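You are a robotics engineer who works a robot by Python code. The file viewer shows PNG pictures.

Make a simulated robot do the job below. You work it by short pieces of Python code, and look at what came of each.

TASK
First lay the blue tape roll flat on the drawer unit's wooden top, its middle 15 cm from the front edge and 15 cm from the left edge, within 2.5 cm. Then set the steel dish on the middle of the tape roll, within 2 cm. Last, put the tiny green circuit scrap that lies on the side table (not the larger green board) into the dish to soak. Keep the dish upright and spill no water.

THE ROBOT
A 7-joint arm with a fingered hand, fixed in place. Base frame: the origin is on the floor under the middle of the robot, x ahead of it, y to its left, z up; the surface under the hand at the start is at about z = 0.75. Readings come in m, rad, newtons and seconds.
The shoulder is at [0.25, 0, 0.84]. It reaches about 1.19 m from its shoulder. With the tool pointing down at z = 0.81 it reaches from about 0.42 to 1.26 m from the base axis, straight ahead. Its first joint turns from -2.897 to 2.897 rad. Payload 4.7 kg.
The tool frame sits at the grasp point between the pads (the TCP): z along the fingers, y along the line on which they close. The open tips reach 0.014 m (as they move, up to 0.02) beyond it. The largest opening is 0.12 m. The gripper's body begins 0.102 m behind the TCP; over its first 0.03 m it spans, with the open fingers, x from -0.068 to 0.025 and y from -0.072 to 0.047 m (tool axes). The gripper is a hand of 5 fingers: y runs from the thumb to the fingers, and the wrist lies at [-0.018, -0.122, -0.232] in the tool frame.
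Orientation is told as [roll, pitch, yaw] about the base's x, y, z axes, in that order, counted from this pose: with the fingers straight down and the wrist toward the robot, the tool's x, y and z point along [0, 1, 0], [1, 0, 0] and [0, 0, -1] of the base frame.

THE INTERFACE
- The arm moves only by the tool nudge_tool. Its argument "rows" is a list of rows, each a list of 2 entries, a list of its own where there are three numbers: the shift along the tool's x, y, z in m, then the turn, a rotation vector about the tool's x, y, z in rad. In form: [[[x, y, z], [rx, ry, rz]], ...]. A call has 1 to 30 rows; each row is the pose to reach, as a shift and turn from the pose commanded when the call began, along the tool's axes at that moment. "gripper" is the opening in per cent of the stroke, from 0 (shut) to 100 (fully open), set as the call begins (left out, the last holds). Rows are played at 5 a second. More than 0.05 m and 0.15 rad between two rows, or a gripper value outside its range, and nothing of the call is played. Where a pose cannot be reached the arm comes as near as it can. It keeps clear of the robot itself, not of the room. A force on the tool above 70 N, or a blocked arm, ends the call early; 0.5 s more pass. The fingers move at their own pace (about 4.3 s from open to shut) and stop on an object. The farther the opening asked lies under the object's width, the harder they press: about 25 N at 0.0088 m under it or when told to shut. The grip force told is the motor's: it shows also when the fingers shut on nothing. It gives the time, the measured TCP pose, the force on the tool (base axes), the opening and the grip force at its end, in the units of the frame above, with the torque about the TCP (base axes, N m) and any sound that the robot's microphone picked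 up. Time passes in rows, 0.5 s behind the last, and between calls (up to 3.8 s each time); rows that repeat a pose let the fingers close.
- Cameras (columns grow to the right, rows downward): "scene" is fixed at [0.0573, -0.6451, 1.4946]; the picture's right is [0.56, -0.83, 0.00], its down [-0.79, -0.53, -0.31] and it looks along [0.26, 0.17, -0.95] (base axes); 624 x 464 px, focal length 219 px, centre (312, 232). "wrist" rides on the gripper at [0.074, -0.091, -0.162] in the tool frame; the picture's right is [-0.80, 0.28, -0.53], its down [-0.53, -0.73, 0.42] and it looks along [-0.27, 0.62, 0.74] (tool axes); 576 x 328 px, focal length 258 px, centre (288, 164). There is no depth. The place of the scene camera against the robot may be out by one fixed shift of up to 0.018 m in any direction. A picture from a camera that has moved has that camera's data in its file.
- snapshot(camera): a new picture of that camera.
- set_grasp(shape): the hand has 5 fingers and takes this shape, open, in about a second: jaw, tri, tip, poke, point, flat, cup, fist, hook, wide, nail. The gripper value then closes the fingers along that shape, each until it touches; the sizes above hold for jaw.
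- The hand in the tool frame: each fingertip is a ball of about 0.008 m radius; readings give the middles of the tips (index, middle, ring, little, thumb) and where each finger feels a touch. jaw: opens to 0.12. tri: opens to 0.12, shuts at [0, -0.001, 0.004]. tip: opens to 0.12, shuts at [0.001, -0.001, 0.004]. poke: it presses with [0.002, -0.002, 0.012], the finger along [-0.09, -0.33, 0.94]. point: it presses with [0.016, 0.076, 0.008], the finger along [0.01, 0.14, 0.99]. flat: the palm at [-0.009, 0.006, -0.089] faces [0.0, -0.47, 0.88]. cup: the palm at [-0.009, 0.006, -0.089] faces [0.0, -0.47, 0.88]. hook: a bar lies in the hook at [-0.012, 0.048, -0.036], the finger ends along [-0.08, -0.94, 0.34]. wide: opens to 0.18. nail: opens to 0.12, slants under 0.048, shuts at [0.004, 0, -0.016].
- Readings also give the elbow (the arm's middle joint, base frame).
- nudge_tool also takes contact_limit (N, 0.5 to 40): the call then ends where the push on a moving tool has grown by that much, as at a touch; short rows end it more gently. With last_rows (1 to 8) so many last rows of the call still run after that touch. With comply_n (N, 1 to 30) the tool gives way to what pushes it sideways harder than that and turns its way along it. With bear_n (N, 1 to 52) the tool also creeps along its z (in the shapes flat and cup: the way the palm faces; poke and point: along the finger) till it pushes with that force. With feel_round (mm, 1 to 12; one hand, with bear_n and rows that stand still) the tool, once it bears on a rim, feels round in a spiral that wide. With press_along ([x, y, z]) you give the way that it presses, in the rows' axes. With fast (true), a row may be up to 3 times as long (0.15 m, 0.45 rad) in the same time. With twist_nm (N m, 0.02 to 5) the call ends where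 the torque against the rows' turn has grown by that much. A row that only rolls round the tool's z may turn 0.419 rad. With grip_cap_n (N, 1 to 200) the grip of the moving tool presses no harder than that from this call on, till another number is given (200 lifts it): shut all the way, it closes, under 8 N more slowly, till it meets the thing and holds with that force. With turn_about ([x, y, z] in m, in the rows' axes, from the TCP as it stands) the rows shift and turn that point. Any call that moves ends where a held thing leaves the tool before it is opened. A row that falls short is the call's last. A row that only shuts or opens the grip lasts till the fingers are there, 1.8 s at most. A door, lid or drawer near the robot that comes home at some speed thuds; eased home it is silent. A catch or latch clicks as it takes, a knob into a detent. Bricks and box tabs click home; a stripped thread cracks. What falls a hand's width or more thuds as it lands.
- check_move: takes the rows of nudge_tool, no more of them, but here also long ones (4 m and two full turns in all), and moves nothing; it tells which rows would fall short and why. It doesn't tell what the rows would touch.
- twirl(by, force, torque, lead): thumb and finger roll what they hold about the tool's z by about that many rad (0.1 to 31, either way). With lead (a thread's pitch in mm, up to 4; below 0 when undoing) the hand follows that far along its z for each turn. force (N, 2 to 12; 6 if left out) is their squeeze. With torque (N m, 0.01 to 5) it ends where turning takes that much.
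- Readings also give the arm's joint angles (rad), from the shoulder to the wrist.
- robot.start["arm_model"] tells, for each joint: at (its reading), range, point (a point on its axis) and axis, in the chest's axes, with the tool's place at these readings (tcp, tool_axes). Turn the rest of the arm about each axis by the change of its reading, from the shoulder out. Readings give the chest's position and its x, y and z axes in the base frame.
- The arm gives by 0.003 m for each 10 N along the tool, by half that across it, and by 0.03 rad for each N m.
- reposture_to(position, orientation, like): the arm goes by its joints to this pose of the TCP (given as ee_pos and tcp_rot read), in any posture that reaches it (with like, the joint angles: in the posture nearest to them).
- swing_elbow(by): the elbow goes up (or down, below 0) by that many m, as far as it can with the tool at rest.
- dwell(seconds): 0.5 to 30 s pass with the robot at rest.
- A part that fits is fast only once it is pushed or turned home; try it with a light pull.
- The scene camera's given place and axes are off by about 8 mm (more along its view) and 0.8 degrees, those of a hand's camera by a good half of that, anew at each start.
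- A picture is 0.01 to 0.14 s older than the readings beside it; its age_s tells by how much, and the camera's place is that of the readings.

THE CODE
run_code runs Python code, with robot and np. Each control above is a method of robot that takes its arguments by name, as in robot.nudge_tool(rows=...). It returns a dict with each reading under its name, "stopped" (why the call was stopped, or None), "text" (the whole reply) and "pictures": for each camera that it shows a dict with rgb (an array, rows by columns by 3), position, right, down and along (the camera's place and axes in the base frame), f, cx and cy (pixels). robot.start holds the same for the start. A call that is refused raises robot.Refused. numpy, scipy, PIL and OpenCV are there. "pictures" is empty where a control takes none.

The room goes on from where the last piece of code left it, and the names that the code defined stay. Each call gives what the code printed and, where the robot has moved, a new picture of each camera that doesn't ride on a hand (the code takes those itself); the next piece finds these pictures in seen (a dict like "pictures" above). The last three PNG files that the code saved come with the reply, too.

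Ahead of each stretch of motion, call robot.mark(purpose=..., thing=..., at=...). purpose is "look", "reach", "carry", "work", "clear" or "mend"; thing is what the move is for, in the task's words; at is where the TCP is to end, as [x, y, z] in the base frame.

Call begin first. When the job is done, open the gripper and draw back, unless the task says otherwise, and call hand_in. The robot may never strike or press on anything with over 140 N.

Request:
begin()

```text
The code runs in /workdir/runs/start0.
clock: 0.0
ee_pos: [0.3112, -0.4425, 1.139]
tcp_rot: [0.002, 0.001, 0.0]
wrist_force: [-0.1, 0.4, 0.0]
wrist_torque: [0.01, -0.01, 0.0]
finger_gap: 0.1198
finger_force: 0.0
shape: jaw
fingertips: [[0.0073, 0.0678, 0.0042], [-0.0131, 0.0683, 0.0047], [-0.0329, 0.0692, 0.0], [-0.0517, 0.0661, -0.0219], [0.0001, -0.0693, 0.003]]
joint angles: [1.703, -0.038, 0.033, 1.571, 0.642, 1.655, -1.674]
elbow: [0.2432, -0.0335, 1.3253]
chest position: [0.2506, -0.0001, 0.839]
chest axes: [[1.0, 0.0002, -0.0001], [-0.0002, 1.0, 0.0001], [0.0001, -0.0001, 1.0]]
at 0 s; pictures: scene
```

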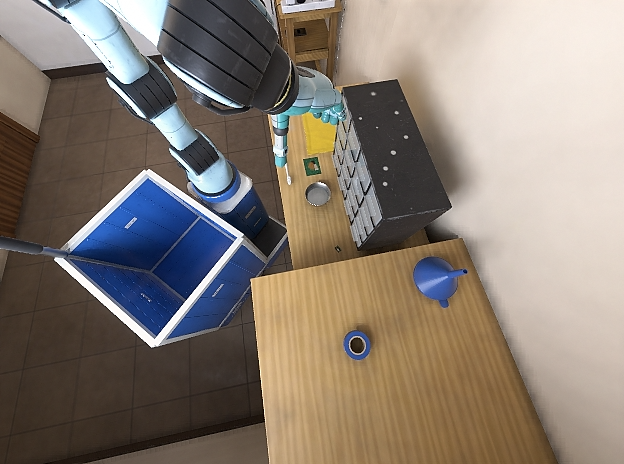

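```python
from PIL import Image
import json
print({k:v for k,v in robot.start.items() if k not in ('pictures',)})
s=robot.snapshot(camera='scene'); w=robot.snapshot(camera='wrist')
S0=s['pictures']['scene']; W0=w['pictures']['wrist']
for p in (S0,W0): print({k:v for k,v in p.items() if k!='rgb'})
def save(p,name,box=None,k=2):
    im=Image.fromarray(p['rgb'])
    if box: im=im.crop(box)
    im=im.resize((int(im.width*k),int(im.height*k)),Image.BICUBIC); im.save(name)
save(S0,'s.png',k=2.5); save(S0,'s2.png',(250,60,480,300),5); save(W0,'w.png',k=2.5)
```

```text
{'stopped': None, 'text': 'clock: 0.0\nee_pos: [0.3112, -0.4425, 1.139]\ntcp_rot: [0.002, 0.001, 0.0]\nwrist_force: [-0.1, 0.4, 0.0]\nwrist_torque: [0.01, -0.01, 0.0]\nfinger_gap: 0.1198\nfinger_force: 0.0\nshape: jaw\nfingertips: [[0.0073, 0.0678, 0.0042], [-0.0131, 0.0683, 0.0047], [-0.0329, 0.0692, 0.0], [-0.0517, 0.0661, -0.0219], [0.0001, -0.0693, 0.003]]\njoint angles: [1.703, -0.038, 0.033, 1.571, 0.642, 1.655, -1.674]\nelbow: [0.2432, -0.0335, 1.3253]\nchest position: [0.2506, -0.0001, 0.839]\nchest axes: [[1.0, 0.0002, -0.0001], [-0.0002, 1.0, 0.0001], [0.0001, -0.0001, 1.0]]', 'clock': 0.0, 'ee_pos': [0.3112, -0.4425, 1.139], 'tcp_rot': [0.002, 0.001, 0.0], 'wrist_force': [-0.1, 0.4, 0.0], 'wrist_torque': [0.01, -0.01, 0.0], 'finger_gap': 0.1198, 'finger_force': 0.0, 'shape': 'jaw', 'fingertips': [[0.0073, 0.0678, 0.0042], [-0.0131, 0.0683, 0.0047], [-0.0329, 0.0692, 0.0], [-0.0517, 0.0661, -0.0219], [0.0001, -0.0693, 0.003]], 'joint angles': [1.703, -0.038, 0.033, 1.571, 0.642, 1.655, -1.674], 'elbow': [0.2432, -0.0335, 1.3253], 'chest position': [0.2506, -0.0001, 0.839], 'chest axes': [[1.0, 0.0002, -0.0001], [-0.0002, 1.0, 0.0001], [0.0001, -0.0001, 1.0]], 'arm_model': {'at': [1.70379, -0.0377, 0.03386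, 1.56992, 0.64176, 1.65405, -1.67342], 'range': [[-2.86234, 2.86234], [-1.46608, 2.05949], [-0.45379, 1.65806], [0.03491, 2.56563], [-2.86234, 2.86234], [-2.00713, 2.00713], [-3.00197, 3.00197]], 'point': [[0.0, 0.0001, -0.1599], [-0.0001, 0.0001, 0.0001], [0.0011, 0.0092, 0.2437], [-0.0044, -0.032, 0.4877], [-0.0227, -0.1689, 0.5309], [-0.0617, -0.4603, 0.5323], [-0.0196, -0.4604, 0.4764]], 'axis': [[0.0001, -0.0001, -1.0], [0.9912, -0.1326, 0.0001], [0.9912, -0.1326, 0.0001], [0.9912, -0.1326, 0.0001], [-0.1326, -0.9912, 0.0048], [0.7943, -0.1034, 0.5987], [0.6019, -0.0006, -0.7986]], 'slides': [False, False, False, False, False, False, False], 'tcp': [0.0608, -0.4426, 0.3], 'tool_axes': [[0.001, 1.0, 0.0001], [1.0, -0.001, 0.0001], [0.0001, 0.0001, -1.0]]}}
{'position': array([ 0.0573, -0.6451,  1.4946]), 'right': array([ 0.5579, -0.8299,  0.    ]), 'down': array([-0.7891, -0.5304, -0.3098]), 'along': array([ 0.2571,  0.1728, -0.9508]), 'f': 218.8, 'cx': 312.0, 'cy': 232.0, 'age_s': 0.027}
{'position': array([ 0.2203, -0.3696,  1.3017]), 'right': array([ 0.279 , -0.8037,  0.5255]), 'down': array([-0.7328, -0.5318, -0.4244]), 'along': array([ 0.6207, -0.2667, -0.7373]), 'f': 258.4, 'cx': 288.0, 'cy': 164.0, 'age_s': 0.05}
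at 0 s; pictures: s.png, s2.png, w.png
```

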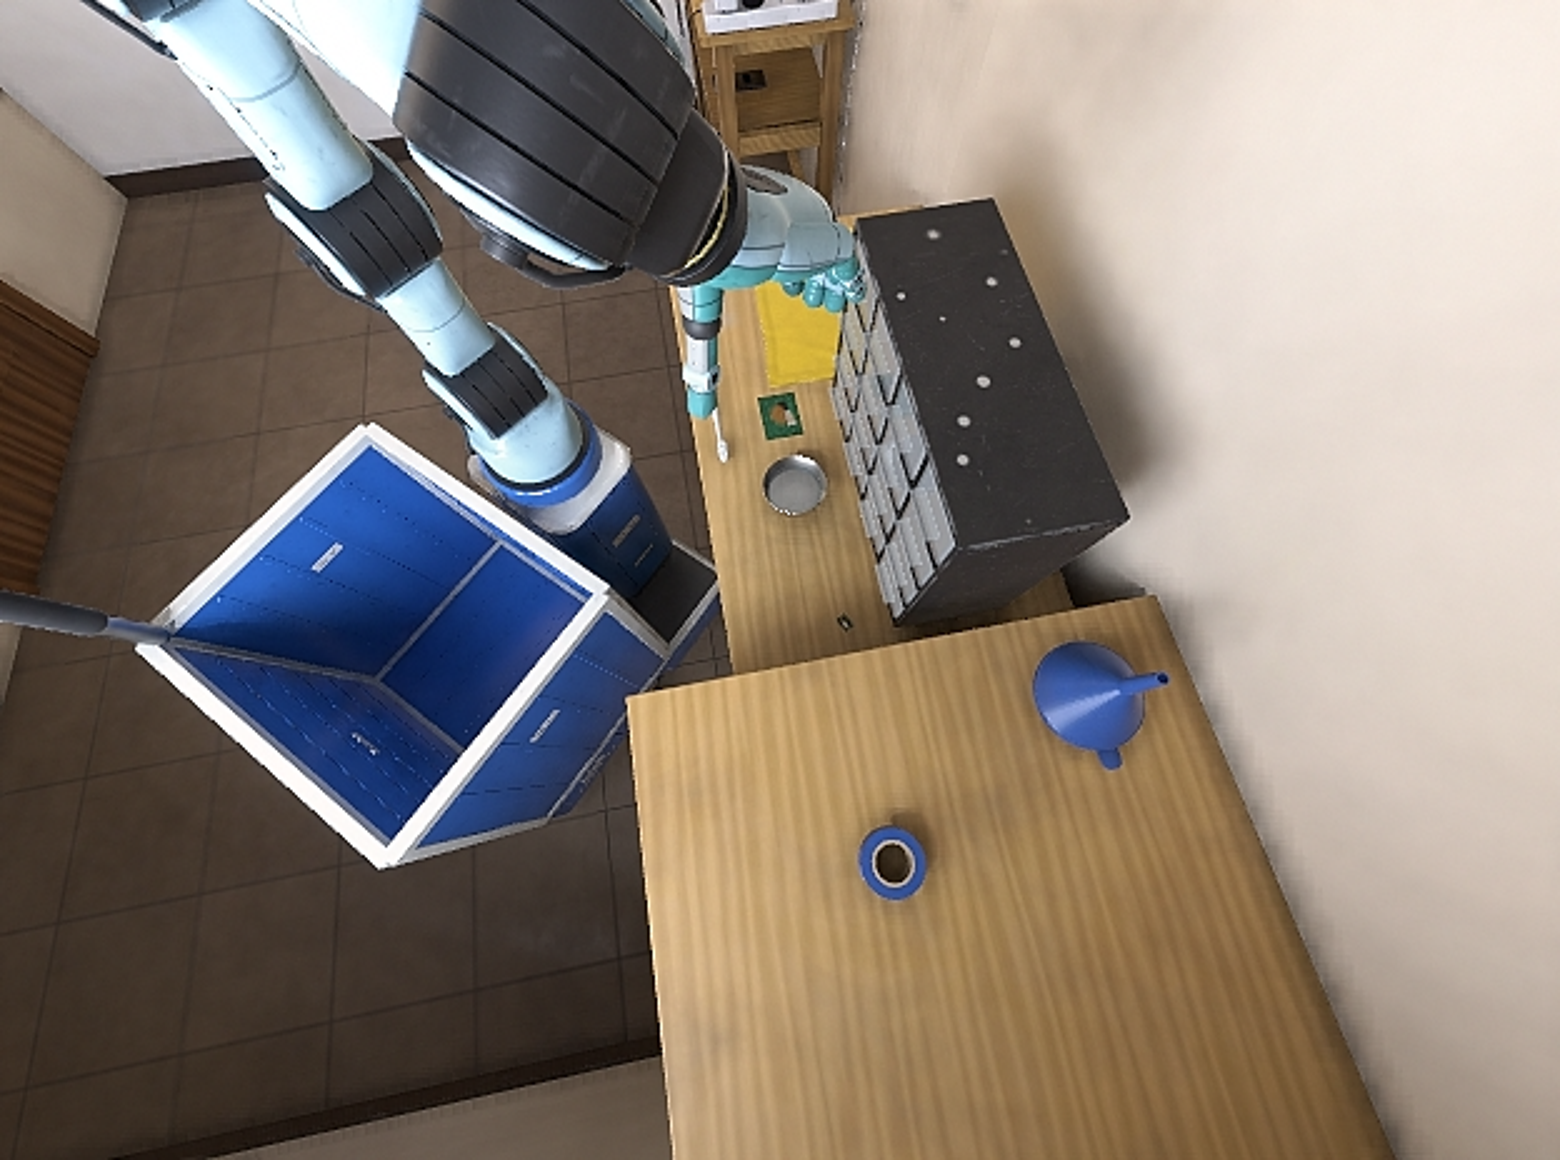

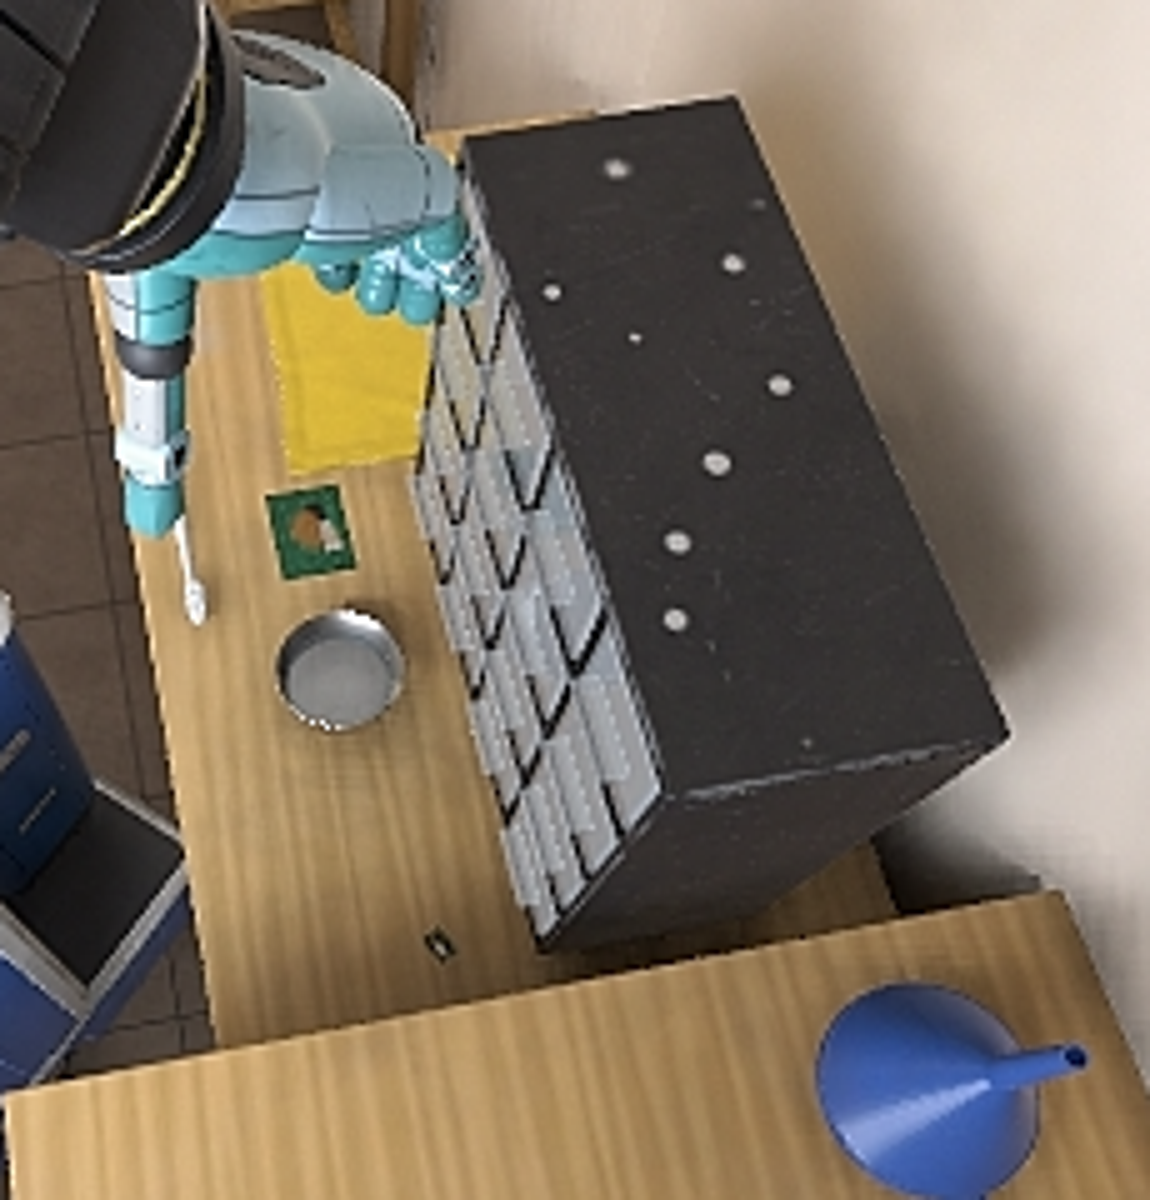

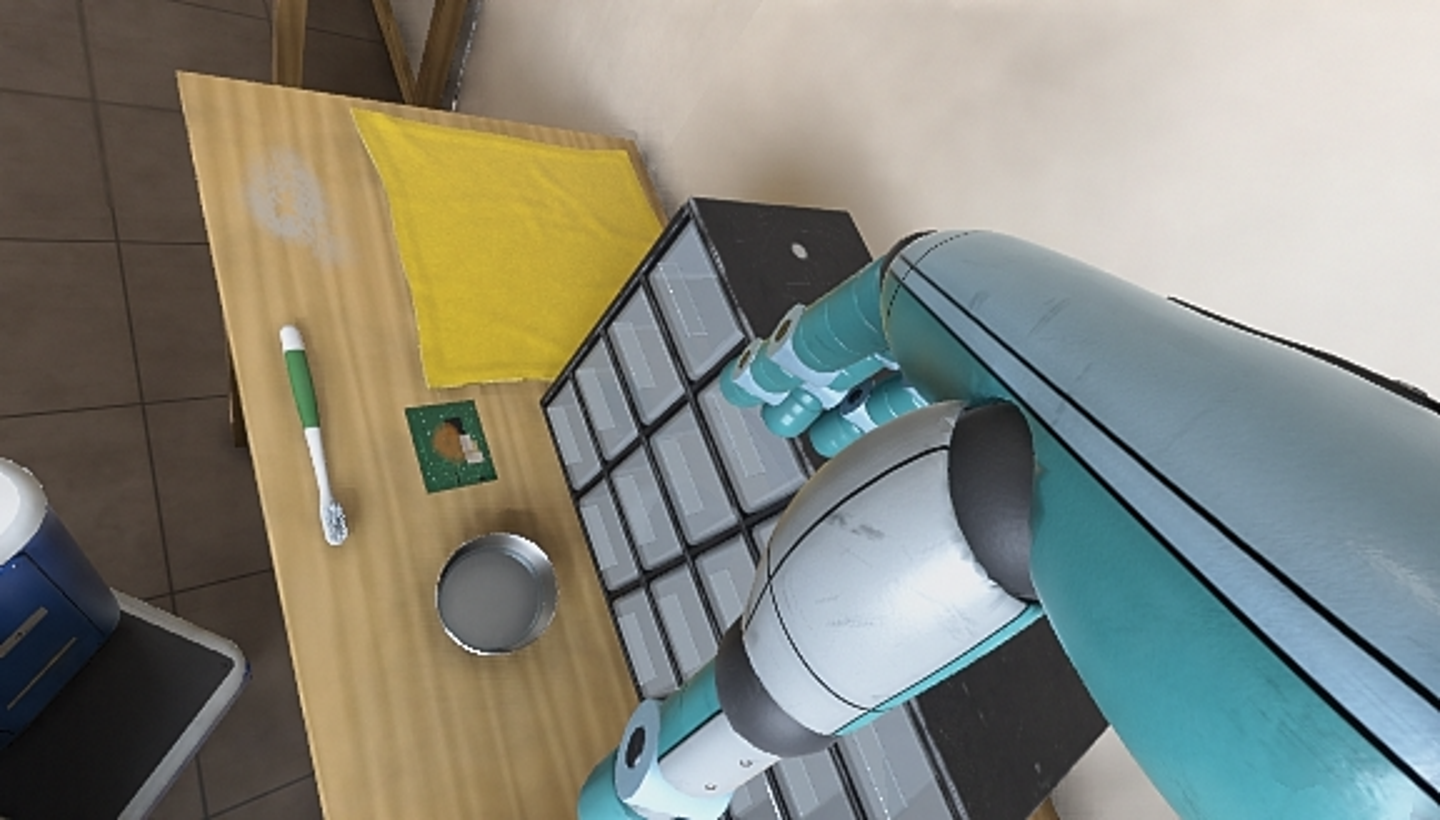

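```python
def ray(p,u,v):
    d=p['along']+p['right']*(u-p['cx'])/p['f']+p['down']*(v-p['cy'])/p['f']
    return np.array(p['position']),d/np.linalg.norm(d)
def onz(p,u,v,z):
    o,d=ray(p,u,v); return o+d*(z-o[2])/d[2]
def tri(*rs):
    A=np.zeros((3,3));b=np.zeros(3)
    for o,d in rs:
        M=np.eye(3)-np.outer(d,d);A+=M;b+=M@o
    x=np.linalg.solve(A,b)
    return x,[round(float(np.linalg.norm(np.cross(x-o,d))),4) for o,d in rs]
def proj(p,x):
    r=np.array(x)-p['position']; z=r@p['along']
    return np.array([p['cx']+p['f']*(r@p['right'])/z,p['cy']+p['f']*(r@p['down'])/z])
np.set_printoptions(precision=4,suppress=True)
sc=lambda x,y:(250+x/5,60+y/5)
wc=lambda x,y:(x/2.5,y/2.5)
pairs={'b1':((266,494),(405,408)),'b2':((338,484),(474,400)),'b3':((356,568),(497,479)),'b4':((283,580),(427,493)),'dish':((341,670),(496,594)),'cloth':((288,474),(428,388)),'orgtop':((465,138),(692,198)),'orgtop2':((737,96),(849,211)),'orgbot':((413,482),(541,403))}
for k,(a,b) in pairs.items():
    print(k,tri(ray(S0,*sc(*a)),ray(W0,*wc(*b))),onz(S0,*sc(*a),.75),onz(W0,*wc(*b),.75))
print('scrap',onz(S0,*sc(439,945),.75))
print('org bot near',onz(S0,*sc(543,952),.75))
print('table edge',onz(S0,*sc(217,1045),.75),onz(S0,*sc(140,560),.75),onz(W0,*wc(177,71),.75),onz(W0,*wc(325,818),.75))
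for z in (.85,.9,.95,1.0,1.05):
    print(z,[onz(S0,*wc(*q),z)[:2] for q in [(627,697),(1157,596),(672,1158),(1393,1158),(893,862)]])
save(S0,'s.png',(325,315,390,375),14); save(S0,'s2.png',(295,170,360,270),10); save(W0,'w.png',(150,190,250,280),k=10)
```

```text
b1 (array([ 0.5064, -0.2966,  0.7257]), [0.0032, 0.0032]) [ 0.4956 -0.3079  0.75  ] [ 0.491  -0.2991  0.75  ]
b2 (array([ 0.5493, -0.3405,  0.7243]), [0.0026, 0.0026]) [ 0.5358 -0.3507  0.75  ] [ 0.5319 -0.3414  0.75  ]
b3 (array([ 0.4889, -0.3977,  0.727 ]), [0.0025, 0.0025]) [ 0.4786 -0.4054  0.75  ] [ 0.4756 -0.396   0.75  ]
b4 (array([ 0.4473, -0.354 ,  0.7251]), [0.003, 0.003]) [ 0.4378 -0.364   0.75  ] [ 0.4345 -0.3538  0.75  ]
dish (array([ 0.3907, -0.4447,  0.7546]), [0.0047, 0.0047]) [ 0.3976 -0.4447  0.75  ] [ 0.3875 -0.4436  0.75  ]
cloth (array([ 0.5337, -0.3012,  0.7263]), [0.002, 0.002]) [ 0.5212 -0.3118  0.75  ] [ 0.5188 -0.3037  0.75  ]
orgtop (array([ 0.5874, -0.3944,  1.0331]), [0.0002, 0.0002]) [ 0.9122 -0.2408  0.75  ] [ 0.9749 -0.4206  0.75  ]
orgtop2 (array([ 0.6963, -0.5085,  1.0371]), [0.0001, 0.0001]) [ 1.0974 -0.4228  0.75  ] [ 1.2125 -0.6593  0.75  ]
orgbot (array([ 0.5793, -0.3947,  0.7341]), [0.0023, 0.0023]) [ 0.5711 -0.3998  0.75  ] [ 0.5666 -0.3936  0.75  ]
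scrap [ 0.2571 -0.6193  0.75  ]
org bot near [ 0.2933 -0.6821  0.75  ]
table edge [ 0.1139 -0.5311  0.75  ] [ 0.3899 -0.2605  0.75  ] [0.6649 0.0273 0.75  ] [ 0.215  -0.4158  0.75  ]
0.85 [array([ 0.0144, -0.4604]), array([ 0.4727, -0.9236]), array([-0.2891, -0.758 ]), array([ 0.0818, -1.3096]), array([ 0.0373, -0.803 ])]
0.9 [array([ 0.0177, -0.4747]), array([ 0.4405, -0.902 ]), array([-0.2622, -0.7492]), array([ 0.0799, -1.2581]), array([ 0.0388, -0.7908])]
0.95 [array([ 0.021, -0.489]), array([ 0.4082, -0.8804]), array([-0.2354, -0.7405]), array([ 0.078 , -1.2065]), array([ 0.0404, -0.7785])]
1.0 [array([ 0.0244, -0.5034]), array([ 0.376 , -0.8588]), array([-0.2085, -0.7317]), array([ 0.0761, -1.155 ]), array([ 0.042 , -0.7663])]
1.05 [array([ 0.0277, -0.5177]), array([ 0.3438, -0.8372]), array([-0.1816, -0.7229]), array([ 0.0742, -1.1035]), array([ 0.0435, -0.754 ])]
at 0 s; pictures: s.png, s2.png, w.png
```

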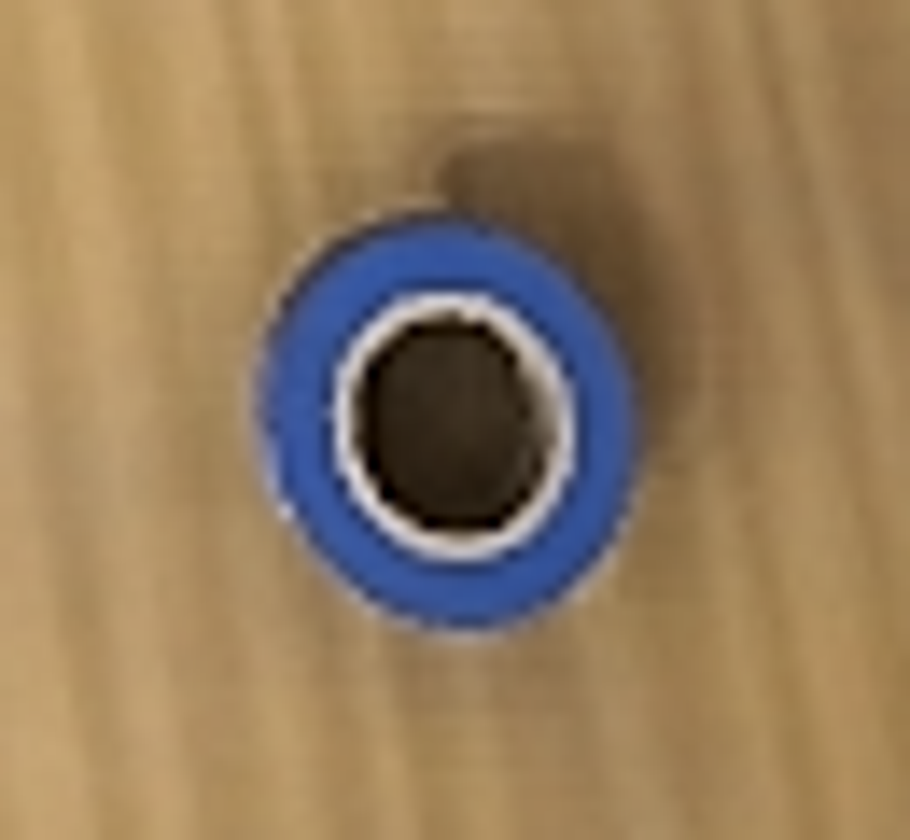

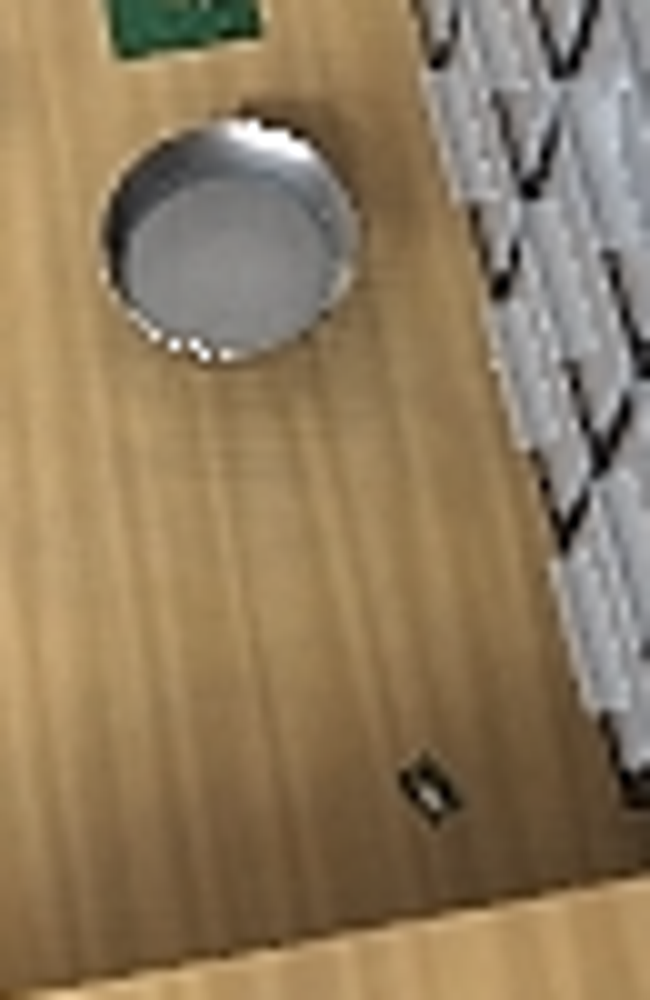

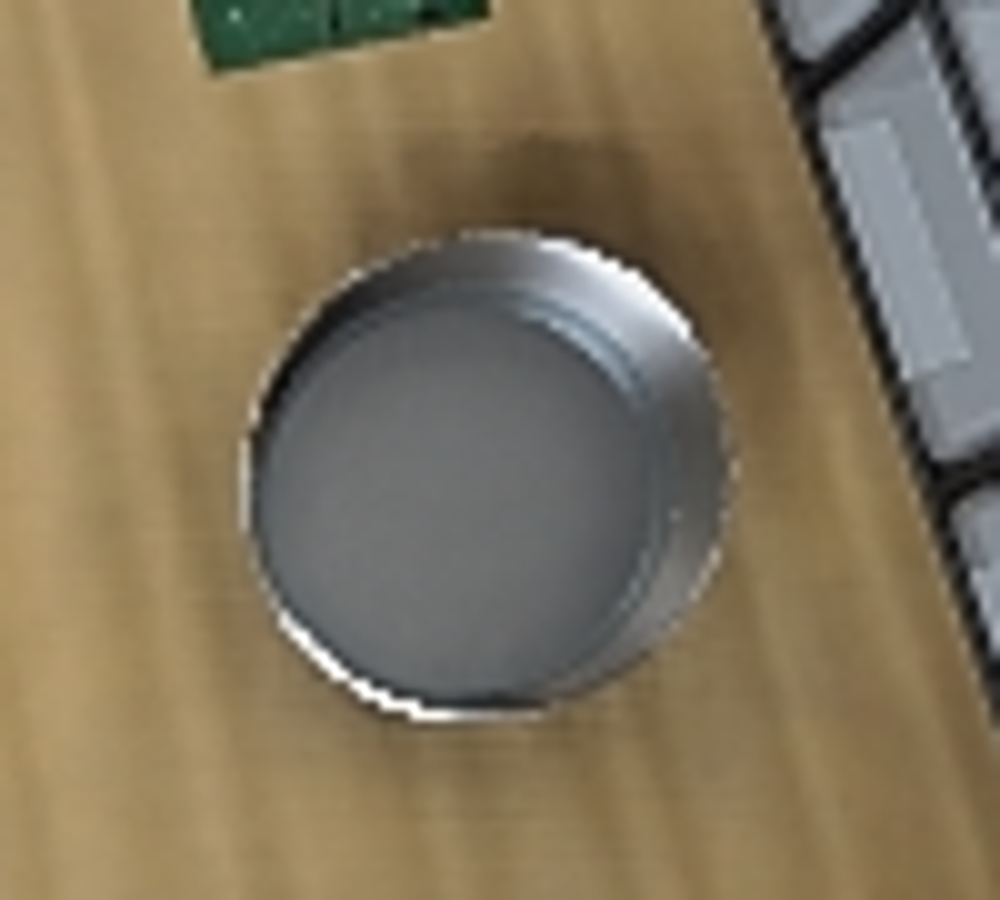

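```python
from scipy.spatial.transform import Rotation as Rot, Slerp
R0=np.array([[0,1,0],[1,0,0],[0,0,-1.]]).T
def Rof(rpy): return Rot.from_euler('xyz',rpy).as_matrix()@R0
def Ryaw(d): return Rof([0,0,np.radians(d)])
Aax=np.array([1,-1,0])/2**.5; Bax=np.array([1,1,0])/2**.5; Zax=np.array([0,0,1.])
def ab(p): p=np.array(p); return np.array([p@Aax,p@Bax,p[2]])
def xyz(a,b,z): return a*Aax+b*Bax+z*Zax
cmd={'p':np.array(robot.start['ee_pos']),'R':Rof([0,0,0])}
def show(r):
    print({k:r.get(k) for k in ('stopped','clock','ee_pos','tcp_rot','wrist_force','wrist_torque','finger_gap','finger_force')},'ab',ab(r['ee_pos']))
def torows(poses):
    return [[list(map(float,cmd['R'].T@(p-cmd['p']))),list(map(float,Rot.from_matrix(cmd['R'].T@R).as_rotvec()))] for p,R in poses]
def line(p1,R1=None,step=.03,rstep=.1,n=None,ease=True):
    p0,Ra=cmd['p'],cmd['R']; R1=Ra if R1 is None else R1; p1=np.array(p1,float)
    rv=Rot.from_matrix(Ra.T@R1).as_rotvec()
    if n is None: n=max(1,int(np.ceil(max(np.linalg.norm(p1-p0)/step,np.linalg.norm(rv)/rstep))))
    out=[]
    for i in range(1,n+1):
        t=i/n
        if ease: t=t*t*(3-2*t)
        out.append((p0+(p1-p0)*t,Ra@Rot.from_rotvec(rv*t).as_matrix()))
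    return out
def play(poses,**kw):
    global last
    r=robot.nudge_tool(rows=torows(poses),**kw); last=r
    if r['stopped'] or 'bear_n' in kw or 'comply_n' in kw:
        cmd['p']=np.array(r['ee_pos']); cmd['R']=Rof(r['tcp_rot'])
    else:
        cmd['p'],cmd['R']=poses[-1][0].copy(),poses[-1][1].copy()
    show(r); return r
WP={0:W0}; WR={0:robot.start}
def wsnap(i):
    r=robot.snapshot(camera='wrist'); WP[i]=r['pictures']['wrist']; WR[i]=last; return WP[i]
pre=xyz(.565,-.52,1.09)
print(robot.check_move(rows=torows(line(pre,Ryaw(-60))))['text'])
mid=cmd['p']+(pre-cmd['p'])*.42
robot.mark(purpose='reach',thing='blue tape roll',at=list(map(float,pre)))
r=play(line(mid,Ryaw(-45),rstep=.095))
print(r['text'])
save(wsnap(1),'w.png',k=2.5)
```

```text
every row is in reach
fingertips at the last pose, as now bent (base frame): [[0.071, -0.823, 1.087], [0.054, -0.833, 1.086], [0.037, -0.843, 1.091], [0.02, -0.851, 1.113], [-0.003, -0.707, 1.088]]
{'stopped': None, 'clock': 2.2, 'ee_pos': [0.1956, -0.5791, 1.1195], 'tcp_rot': [0.003, 0.005, -0.783], 'wrist_force': [-0.7, 0.3, 0.4], 'wrist_torque': [0.0, -0.04, 0.02], 'finger_gap': 0.1196, 'finger_force': 0.1} ab [ 0.5478 -0.2712  1.1195]
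clock: 2.2
ee_pos: [0.1956, -0.5791, 1.1195]
tcp_rot: [0.003, 0.005, -0.783]
wrist_force: [-0.7, 0.3, 0.4]
wrist_torque: [0.0, -0.04, 0.02]
finger_gap: 0.1196
finger_force: 0.1
shape: jaw
fingertips: [[0.0073, 0.0678, 0.0042], [-0.0131, 0.0683, 0.0047], [-0.0329, 0.0692, 0.0], [-0.0517, 0.0661, -0.0219], [0.0001, -0.0693, 0.003]]
joint angles: [1.868, 0.086, 0.049, 1.459, 0.59, 1.271, -1.182]
elbow: [0.221, -0.0925, 1.3176]
joints allow a turn about the tool's z of: [2.793, -1.047]
chest position: [0.2506, -0.0002, 0.839]
chest axes: [[1.0, 0.0, -0.0001], [0.0, 1.0, 0.0001], [0.0001, -0.0001, 1.0]]
at 2 s; pictures: scene, w.png
```

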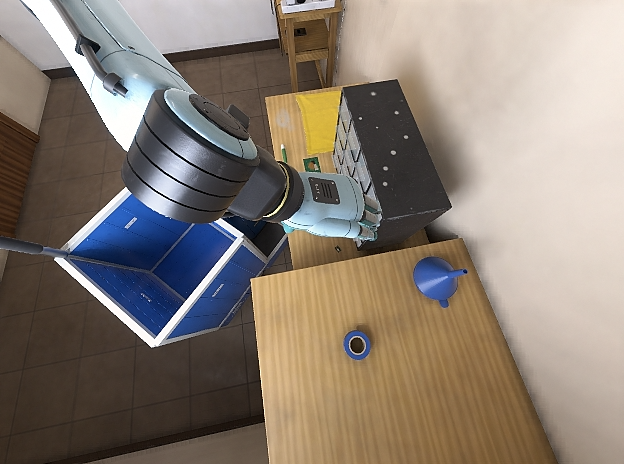

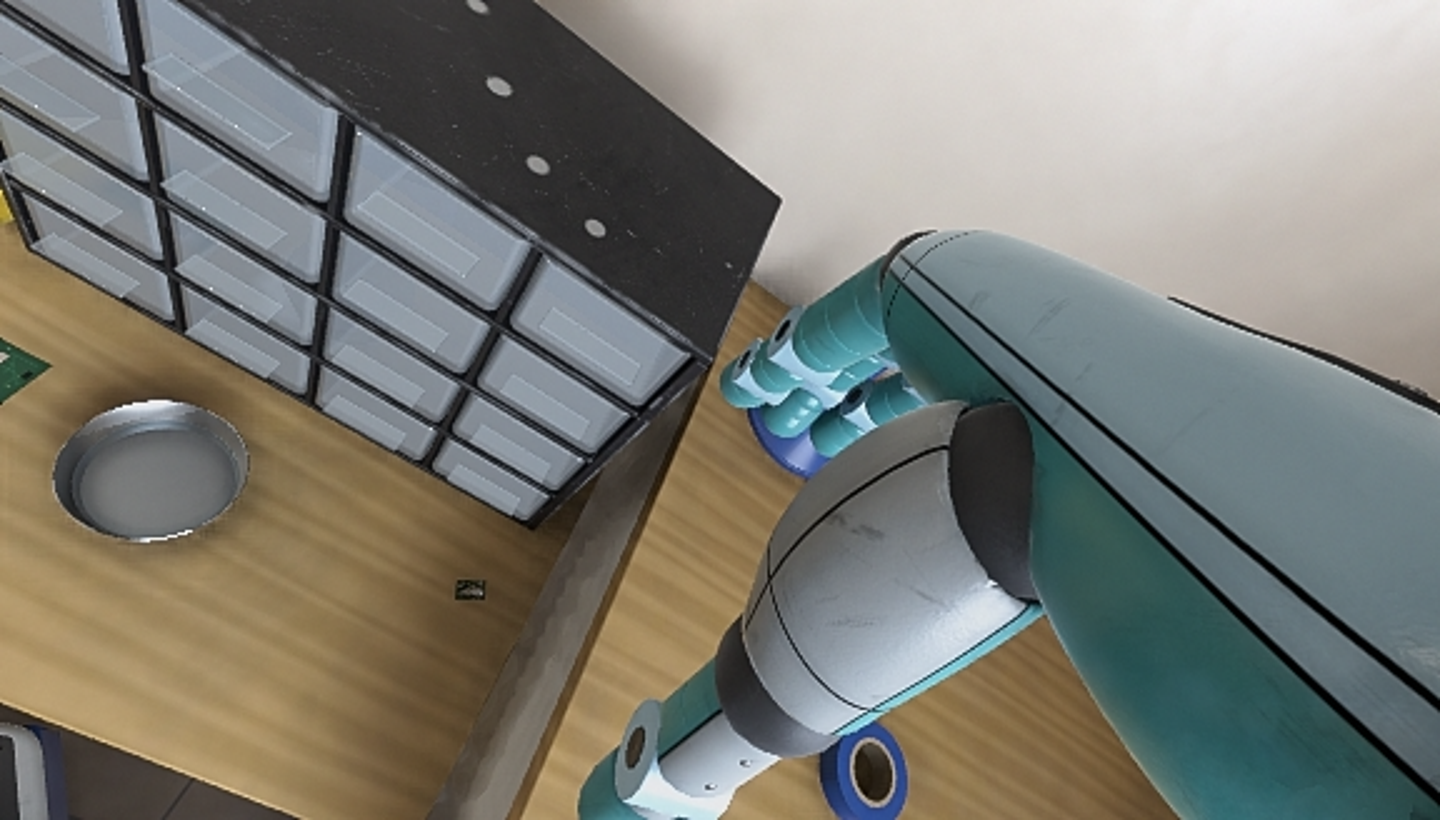

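```python
S1=seen['scene']; W1=WP[1]
pairs={'scrap':((439,945),(470,589.5)),'dish':((341,670),(151,471)),'orgbotR':((543,952),(532,529)),'orgtopR':((668,797),(709,363)),'orgtopRB':((1011,735),(781,201)),'d1':((675,620),(595.5,228.5)),'d2':((678,542),(538.5,165)),'d3':((716,463),(499,87)),'b3':((356,568),(50,366))}
for k,(a,b) in pairs.items():
    x,e=tri(ray(S0,*sc(*a)),ray(W1,*wc(*b))); print(k,ab(x),e)
x,e=tri(ray(S0,325+453/14,315+426/14),ray(W1,*wc(873,772)));print('tape',ab(x),e)
x,e=tri(ray(W0,*wc(496,594)),ray(W1,*wc(151,471)));print('dish ww',ab(x),e)
x,e=tri(ray(W0,*wc(497,479)),ray(W1,*wc(50,366)));print('b3 ww',ab(x),e)
save(W1,'a.png',(168,220,208,250),24); save(W1,'b.png',(0,130,120,230),9); save(W1,'c.png',(310,270,380,328),14)
```

```text
scrap [ 0.6224 -0.25    0.7151] [0.0033, 0.0033]
dish [ 0.5986 -0.0123  0.7049] [0.0034, 0.0034]
orgbotR [ 0.6947 -0.2704  0.7146] [0.0044, 0.0044]
orgtopR [ 0.6895 -0.2705  1.0315] [0.0016, 0.0016]
orgtopRB [ 0.853  -0.2719  1.033 ] [0.0014, 0.0014]
d1 [ 0.7195 -0.1838  1.034 ] [0.0, 0.0]
d2 [ 0.734  -0.142   1.0336] [0.0002, 0.0002]
d3 [ 0.7667 -0.1009  1.0333] [0.0004, 0.0004]
b3 [0.6359 0.093  0.6829] [0.001, 0.001]
tape [ 0.5832 -0.5343  0.8982] [0.0038, 0.0038]
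dish ww [ 0.5713 -0.046   0.8038] [0.0003, 0.0003]
b3 ww [0.6099 0.0511 0.7675] [0.0001, 0.0001]
at 2 s; pictures: a.png, b.png, c.png
```

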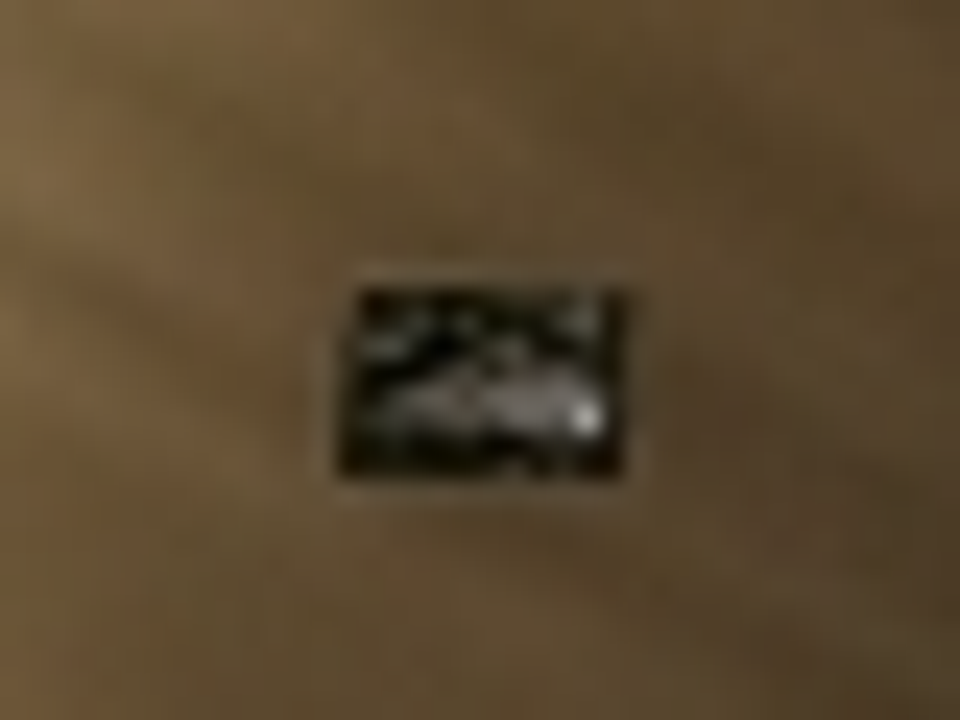

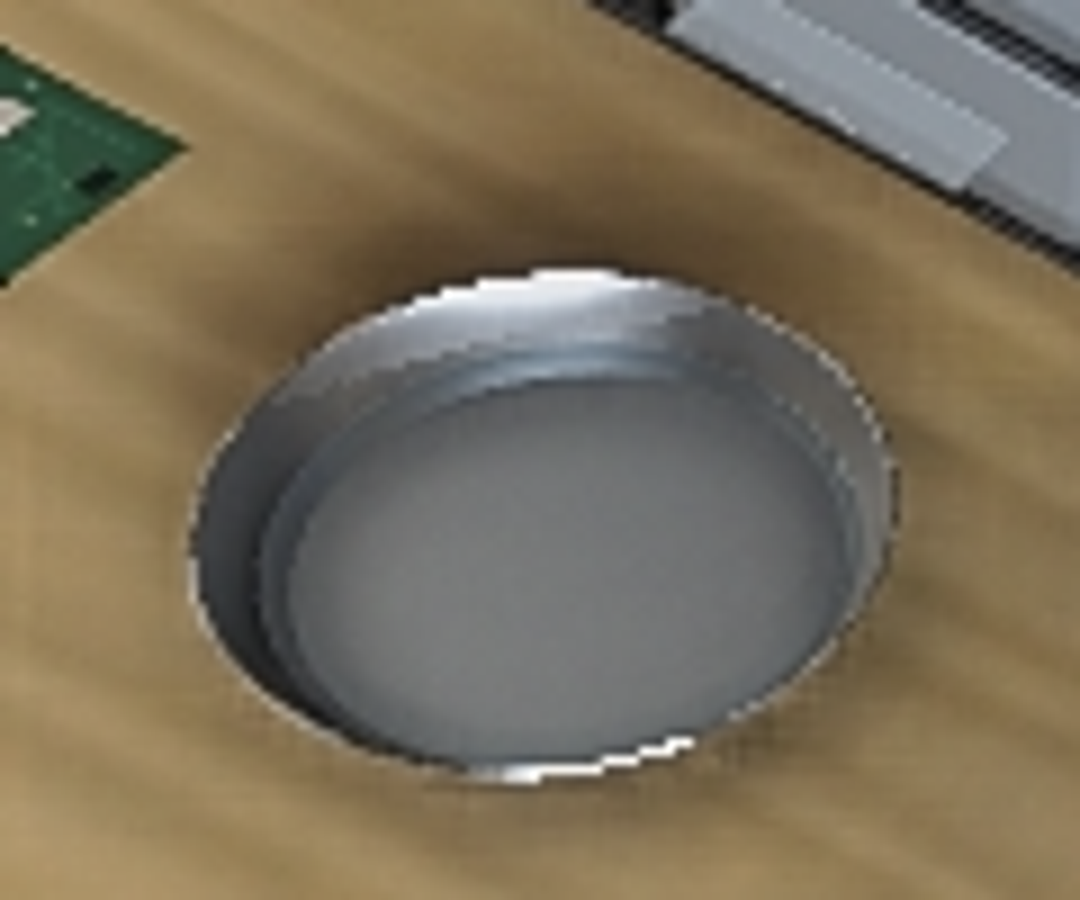

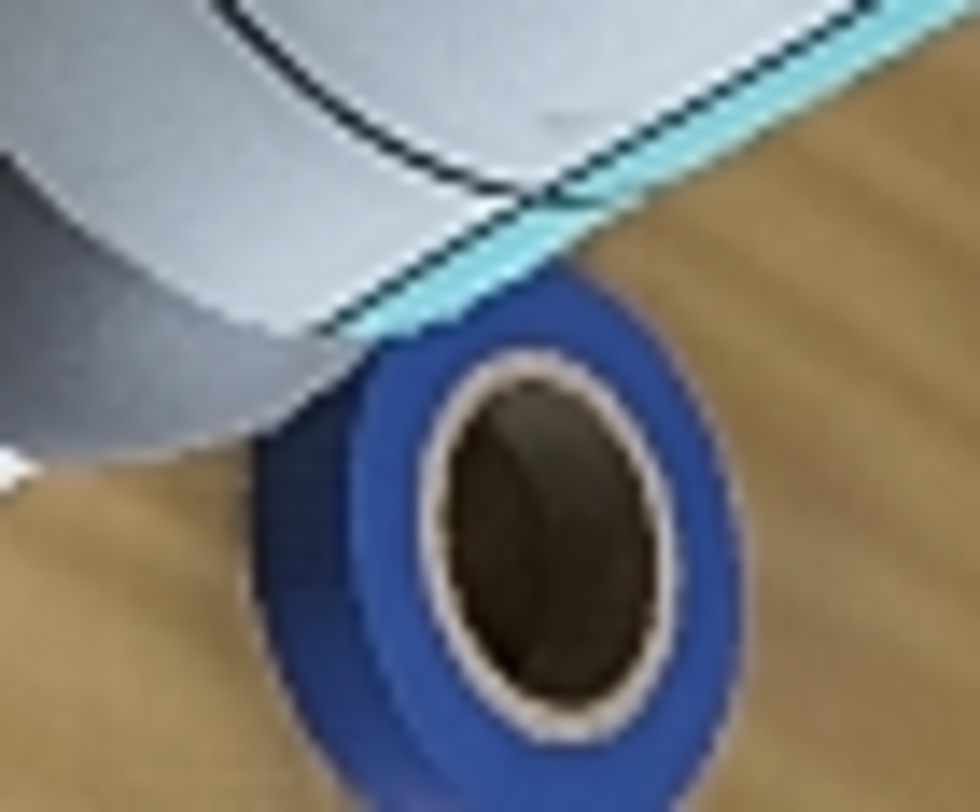

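```python
from scipy import ndimage as ndi
from scipy.optimize import least_squares
from PIL import ImageDraw
def samp(p,uv):
    im=p['rgb'].astype(float)
    return np.stack([ndi.map_coordinates(im[...,c],[uv[...,1]-.5,uv[...,0]-.5],order=1,mode='nearest') for c in range(3)],-1)
def edge(p,q0,q1,n=12,w=2.5,sm=3):
    q0=np.array(q0,float);q1=np.array(q1,float);t=(q1-q0)/np.linalg.norm(q1-q0);nn=np.array([-t[1],t[0]])
    s=np.arange(-w,w+.01,.1);out=[]
    for f in np.linspace(0,1,n):
        c=q0+(q1-q0)*f
        uv=c+s[:,None,None]*nn+np.linspace(-sm,sm,9)[None,:,None]*t
        pr=samp(p,uv).mean(1); g=np.linalg.norm(ndi.gaussian_filter1d(pr,5,axis=0,order=1,mode='nearest'),axis=1)
        out.append(c+nn*s[np.argmax(g)])
    return np.array(out)
def straight(e):
    c=e.mean(0);u,s,vt=np.linalg.svd(e-c);return np.round((e-c)@vt[1],2)
E={}
E['S','ufront']=edge(S0,(251.3,284),(268.4,458))
E['S','uleft']=edge(S0,(256,277.8),(457,239.5))
E['S','uback']=edge(S0,(465,243.5),(555,458))
E['S','tfront']=np.vstack([edge(S1,(266,102),(273.5,150),5),edge(S0,(280,184),(286,222),4)])
E['S','otback']=edge(S0,(399,83),(450.5,203))
E[0,'tfront']=edge(W0,(72,34),(129,322))
E[0,'tleft']=edge(W0,(76,29),(245,55.5))
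E[1,'tfront']=edge(W1,(30,293),(115,325),6)
E[1,'uleft']=edge(W1,(283,152),(210,323))
E[1,'otback']=edge(W1,(219,4),(309,77.5))
for k,e in E.items(): print(k,straight(e))
def over(p,key,name,k=2.5):
    im=Image.fromarray(p['rgb']);im=im.resize((int(im.width*k),int(im.height*k)),Image.BICUBIC);d=ImageDraw.Draw(im)
    for kk,e in E.items():
        if kk[0]==key:
            for u,v in e*k: d.ellipse([u-2,v-2,u+2,v+2],fill='red')
    im.save(name)
over(S1,'S','a.png',3);over(W0,0,'b.png',3);over(W1,1,'c.png',3)
```

```text
('S', 'ufront') [ 0.09 -0.08 -0.05  0.18 -0.09  0.04 -0.04 -0.11  0.02 -0.05 -0.02  0.11]
('S', 'uleft') [-0.03 -0.07 -0.01  0.06  0.02  0.08 -0.05  0.01  0.08  0.04 -0.1  -0.03]
('S', 'uback') [ 0.01  0.   -0.11 -0.02  0.07  0.06  0.04  0.03  0.02 -0.09 -0.   -0.01]
('S', 'tfront') [ 0.01  0.   -0.01 -0.02 -0.03  0.03  0.03  0.04 -0.06]
('S', 'otback') [-0.06 -0.07 -0.07 -0.08  0.02  0.11  0.21  0.1   0.2  -0.01 -0.12 -0.22]
(0, 'tfront') [ 0.03  0.   -0.12 -0.05  0.23 -0.1  -0.02  0.05  0.03 -0.1   0.08 -0.04]
(0, 'tleft') [-0.06 -0.02 -0.08  0.06  0.1   0.04  0.08  0.02 -0.04 -0.   -0.06 -0.02]
(1, 'tfront') [-0.01 -0.05  0.1  -0.04  0.02 -0.02]
(1, 'uleft') [-0.07 -0.02  0.12  0.07 -0.08 -0.04  0.01  0.05 -0.   -0.06 -0.01  0.03]
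(1, 'otback') [-0.04 -0.01  0.01  0.03  0.06 -0.02  0.    0.03 -0.05 -0.03 -0.    0.02]
at 2 s; pictures: a.png, b.png, c.png
```

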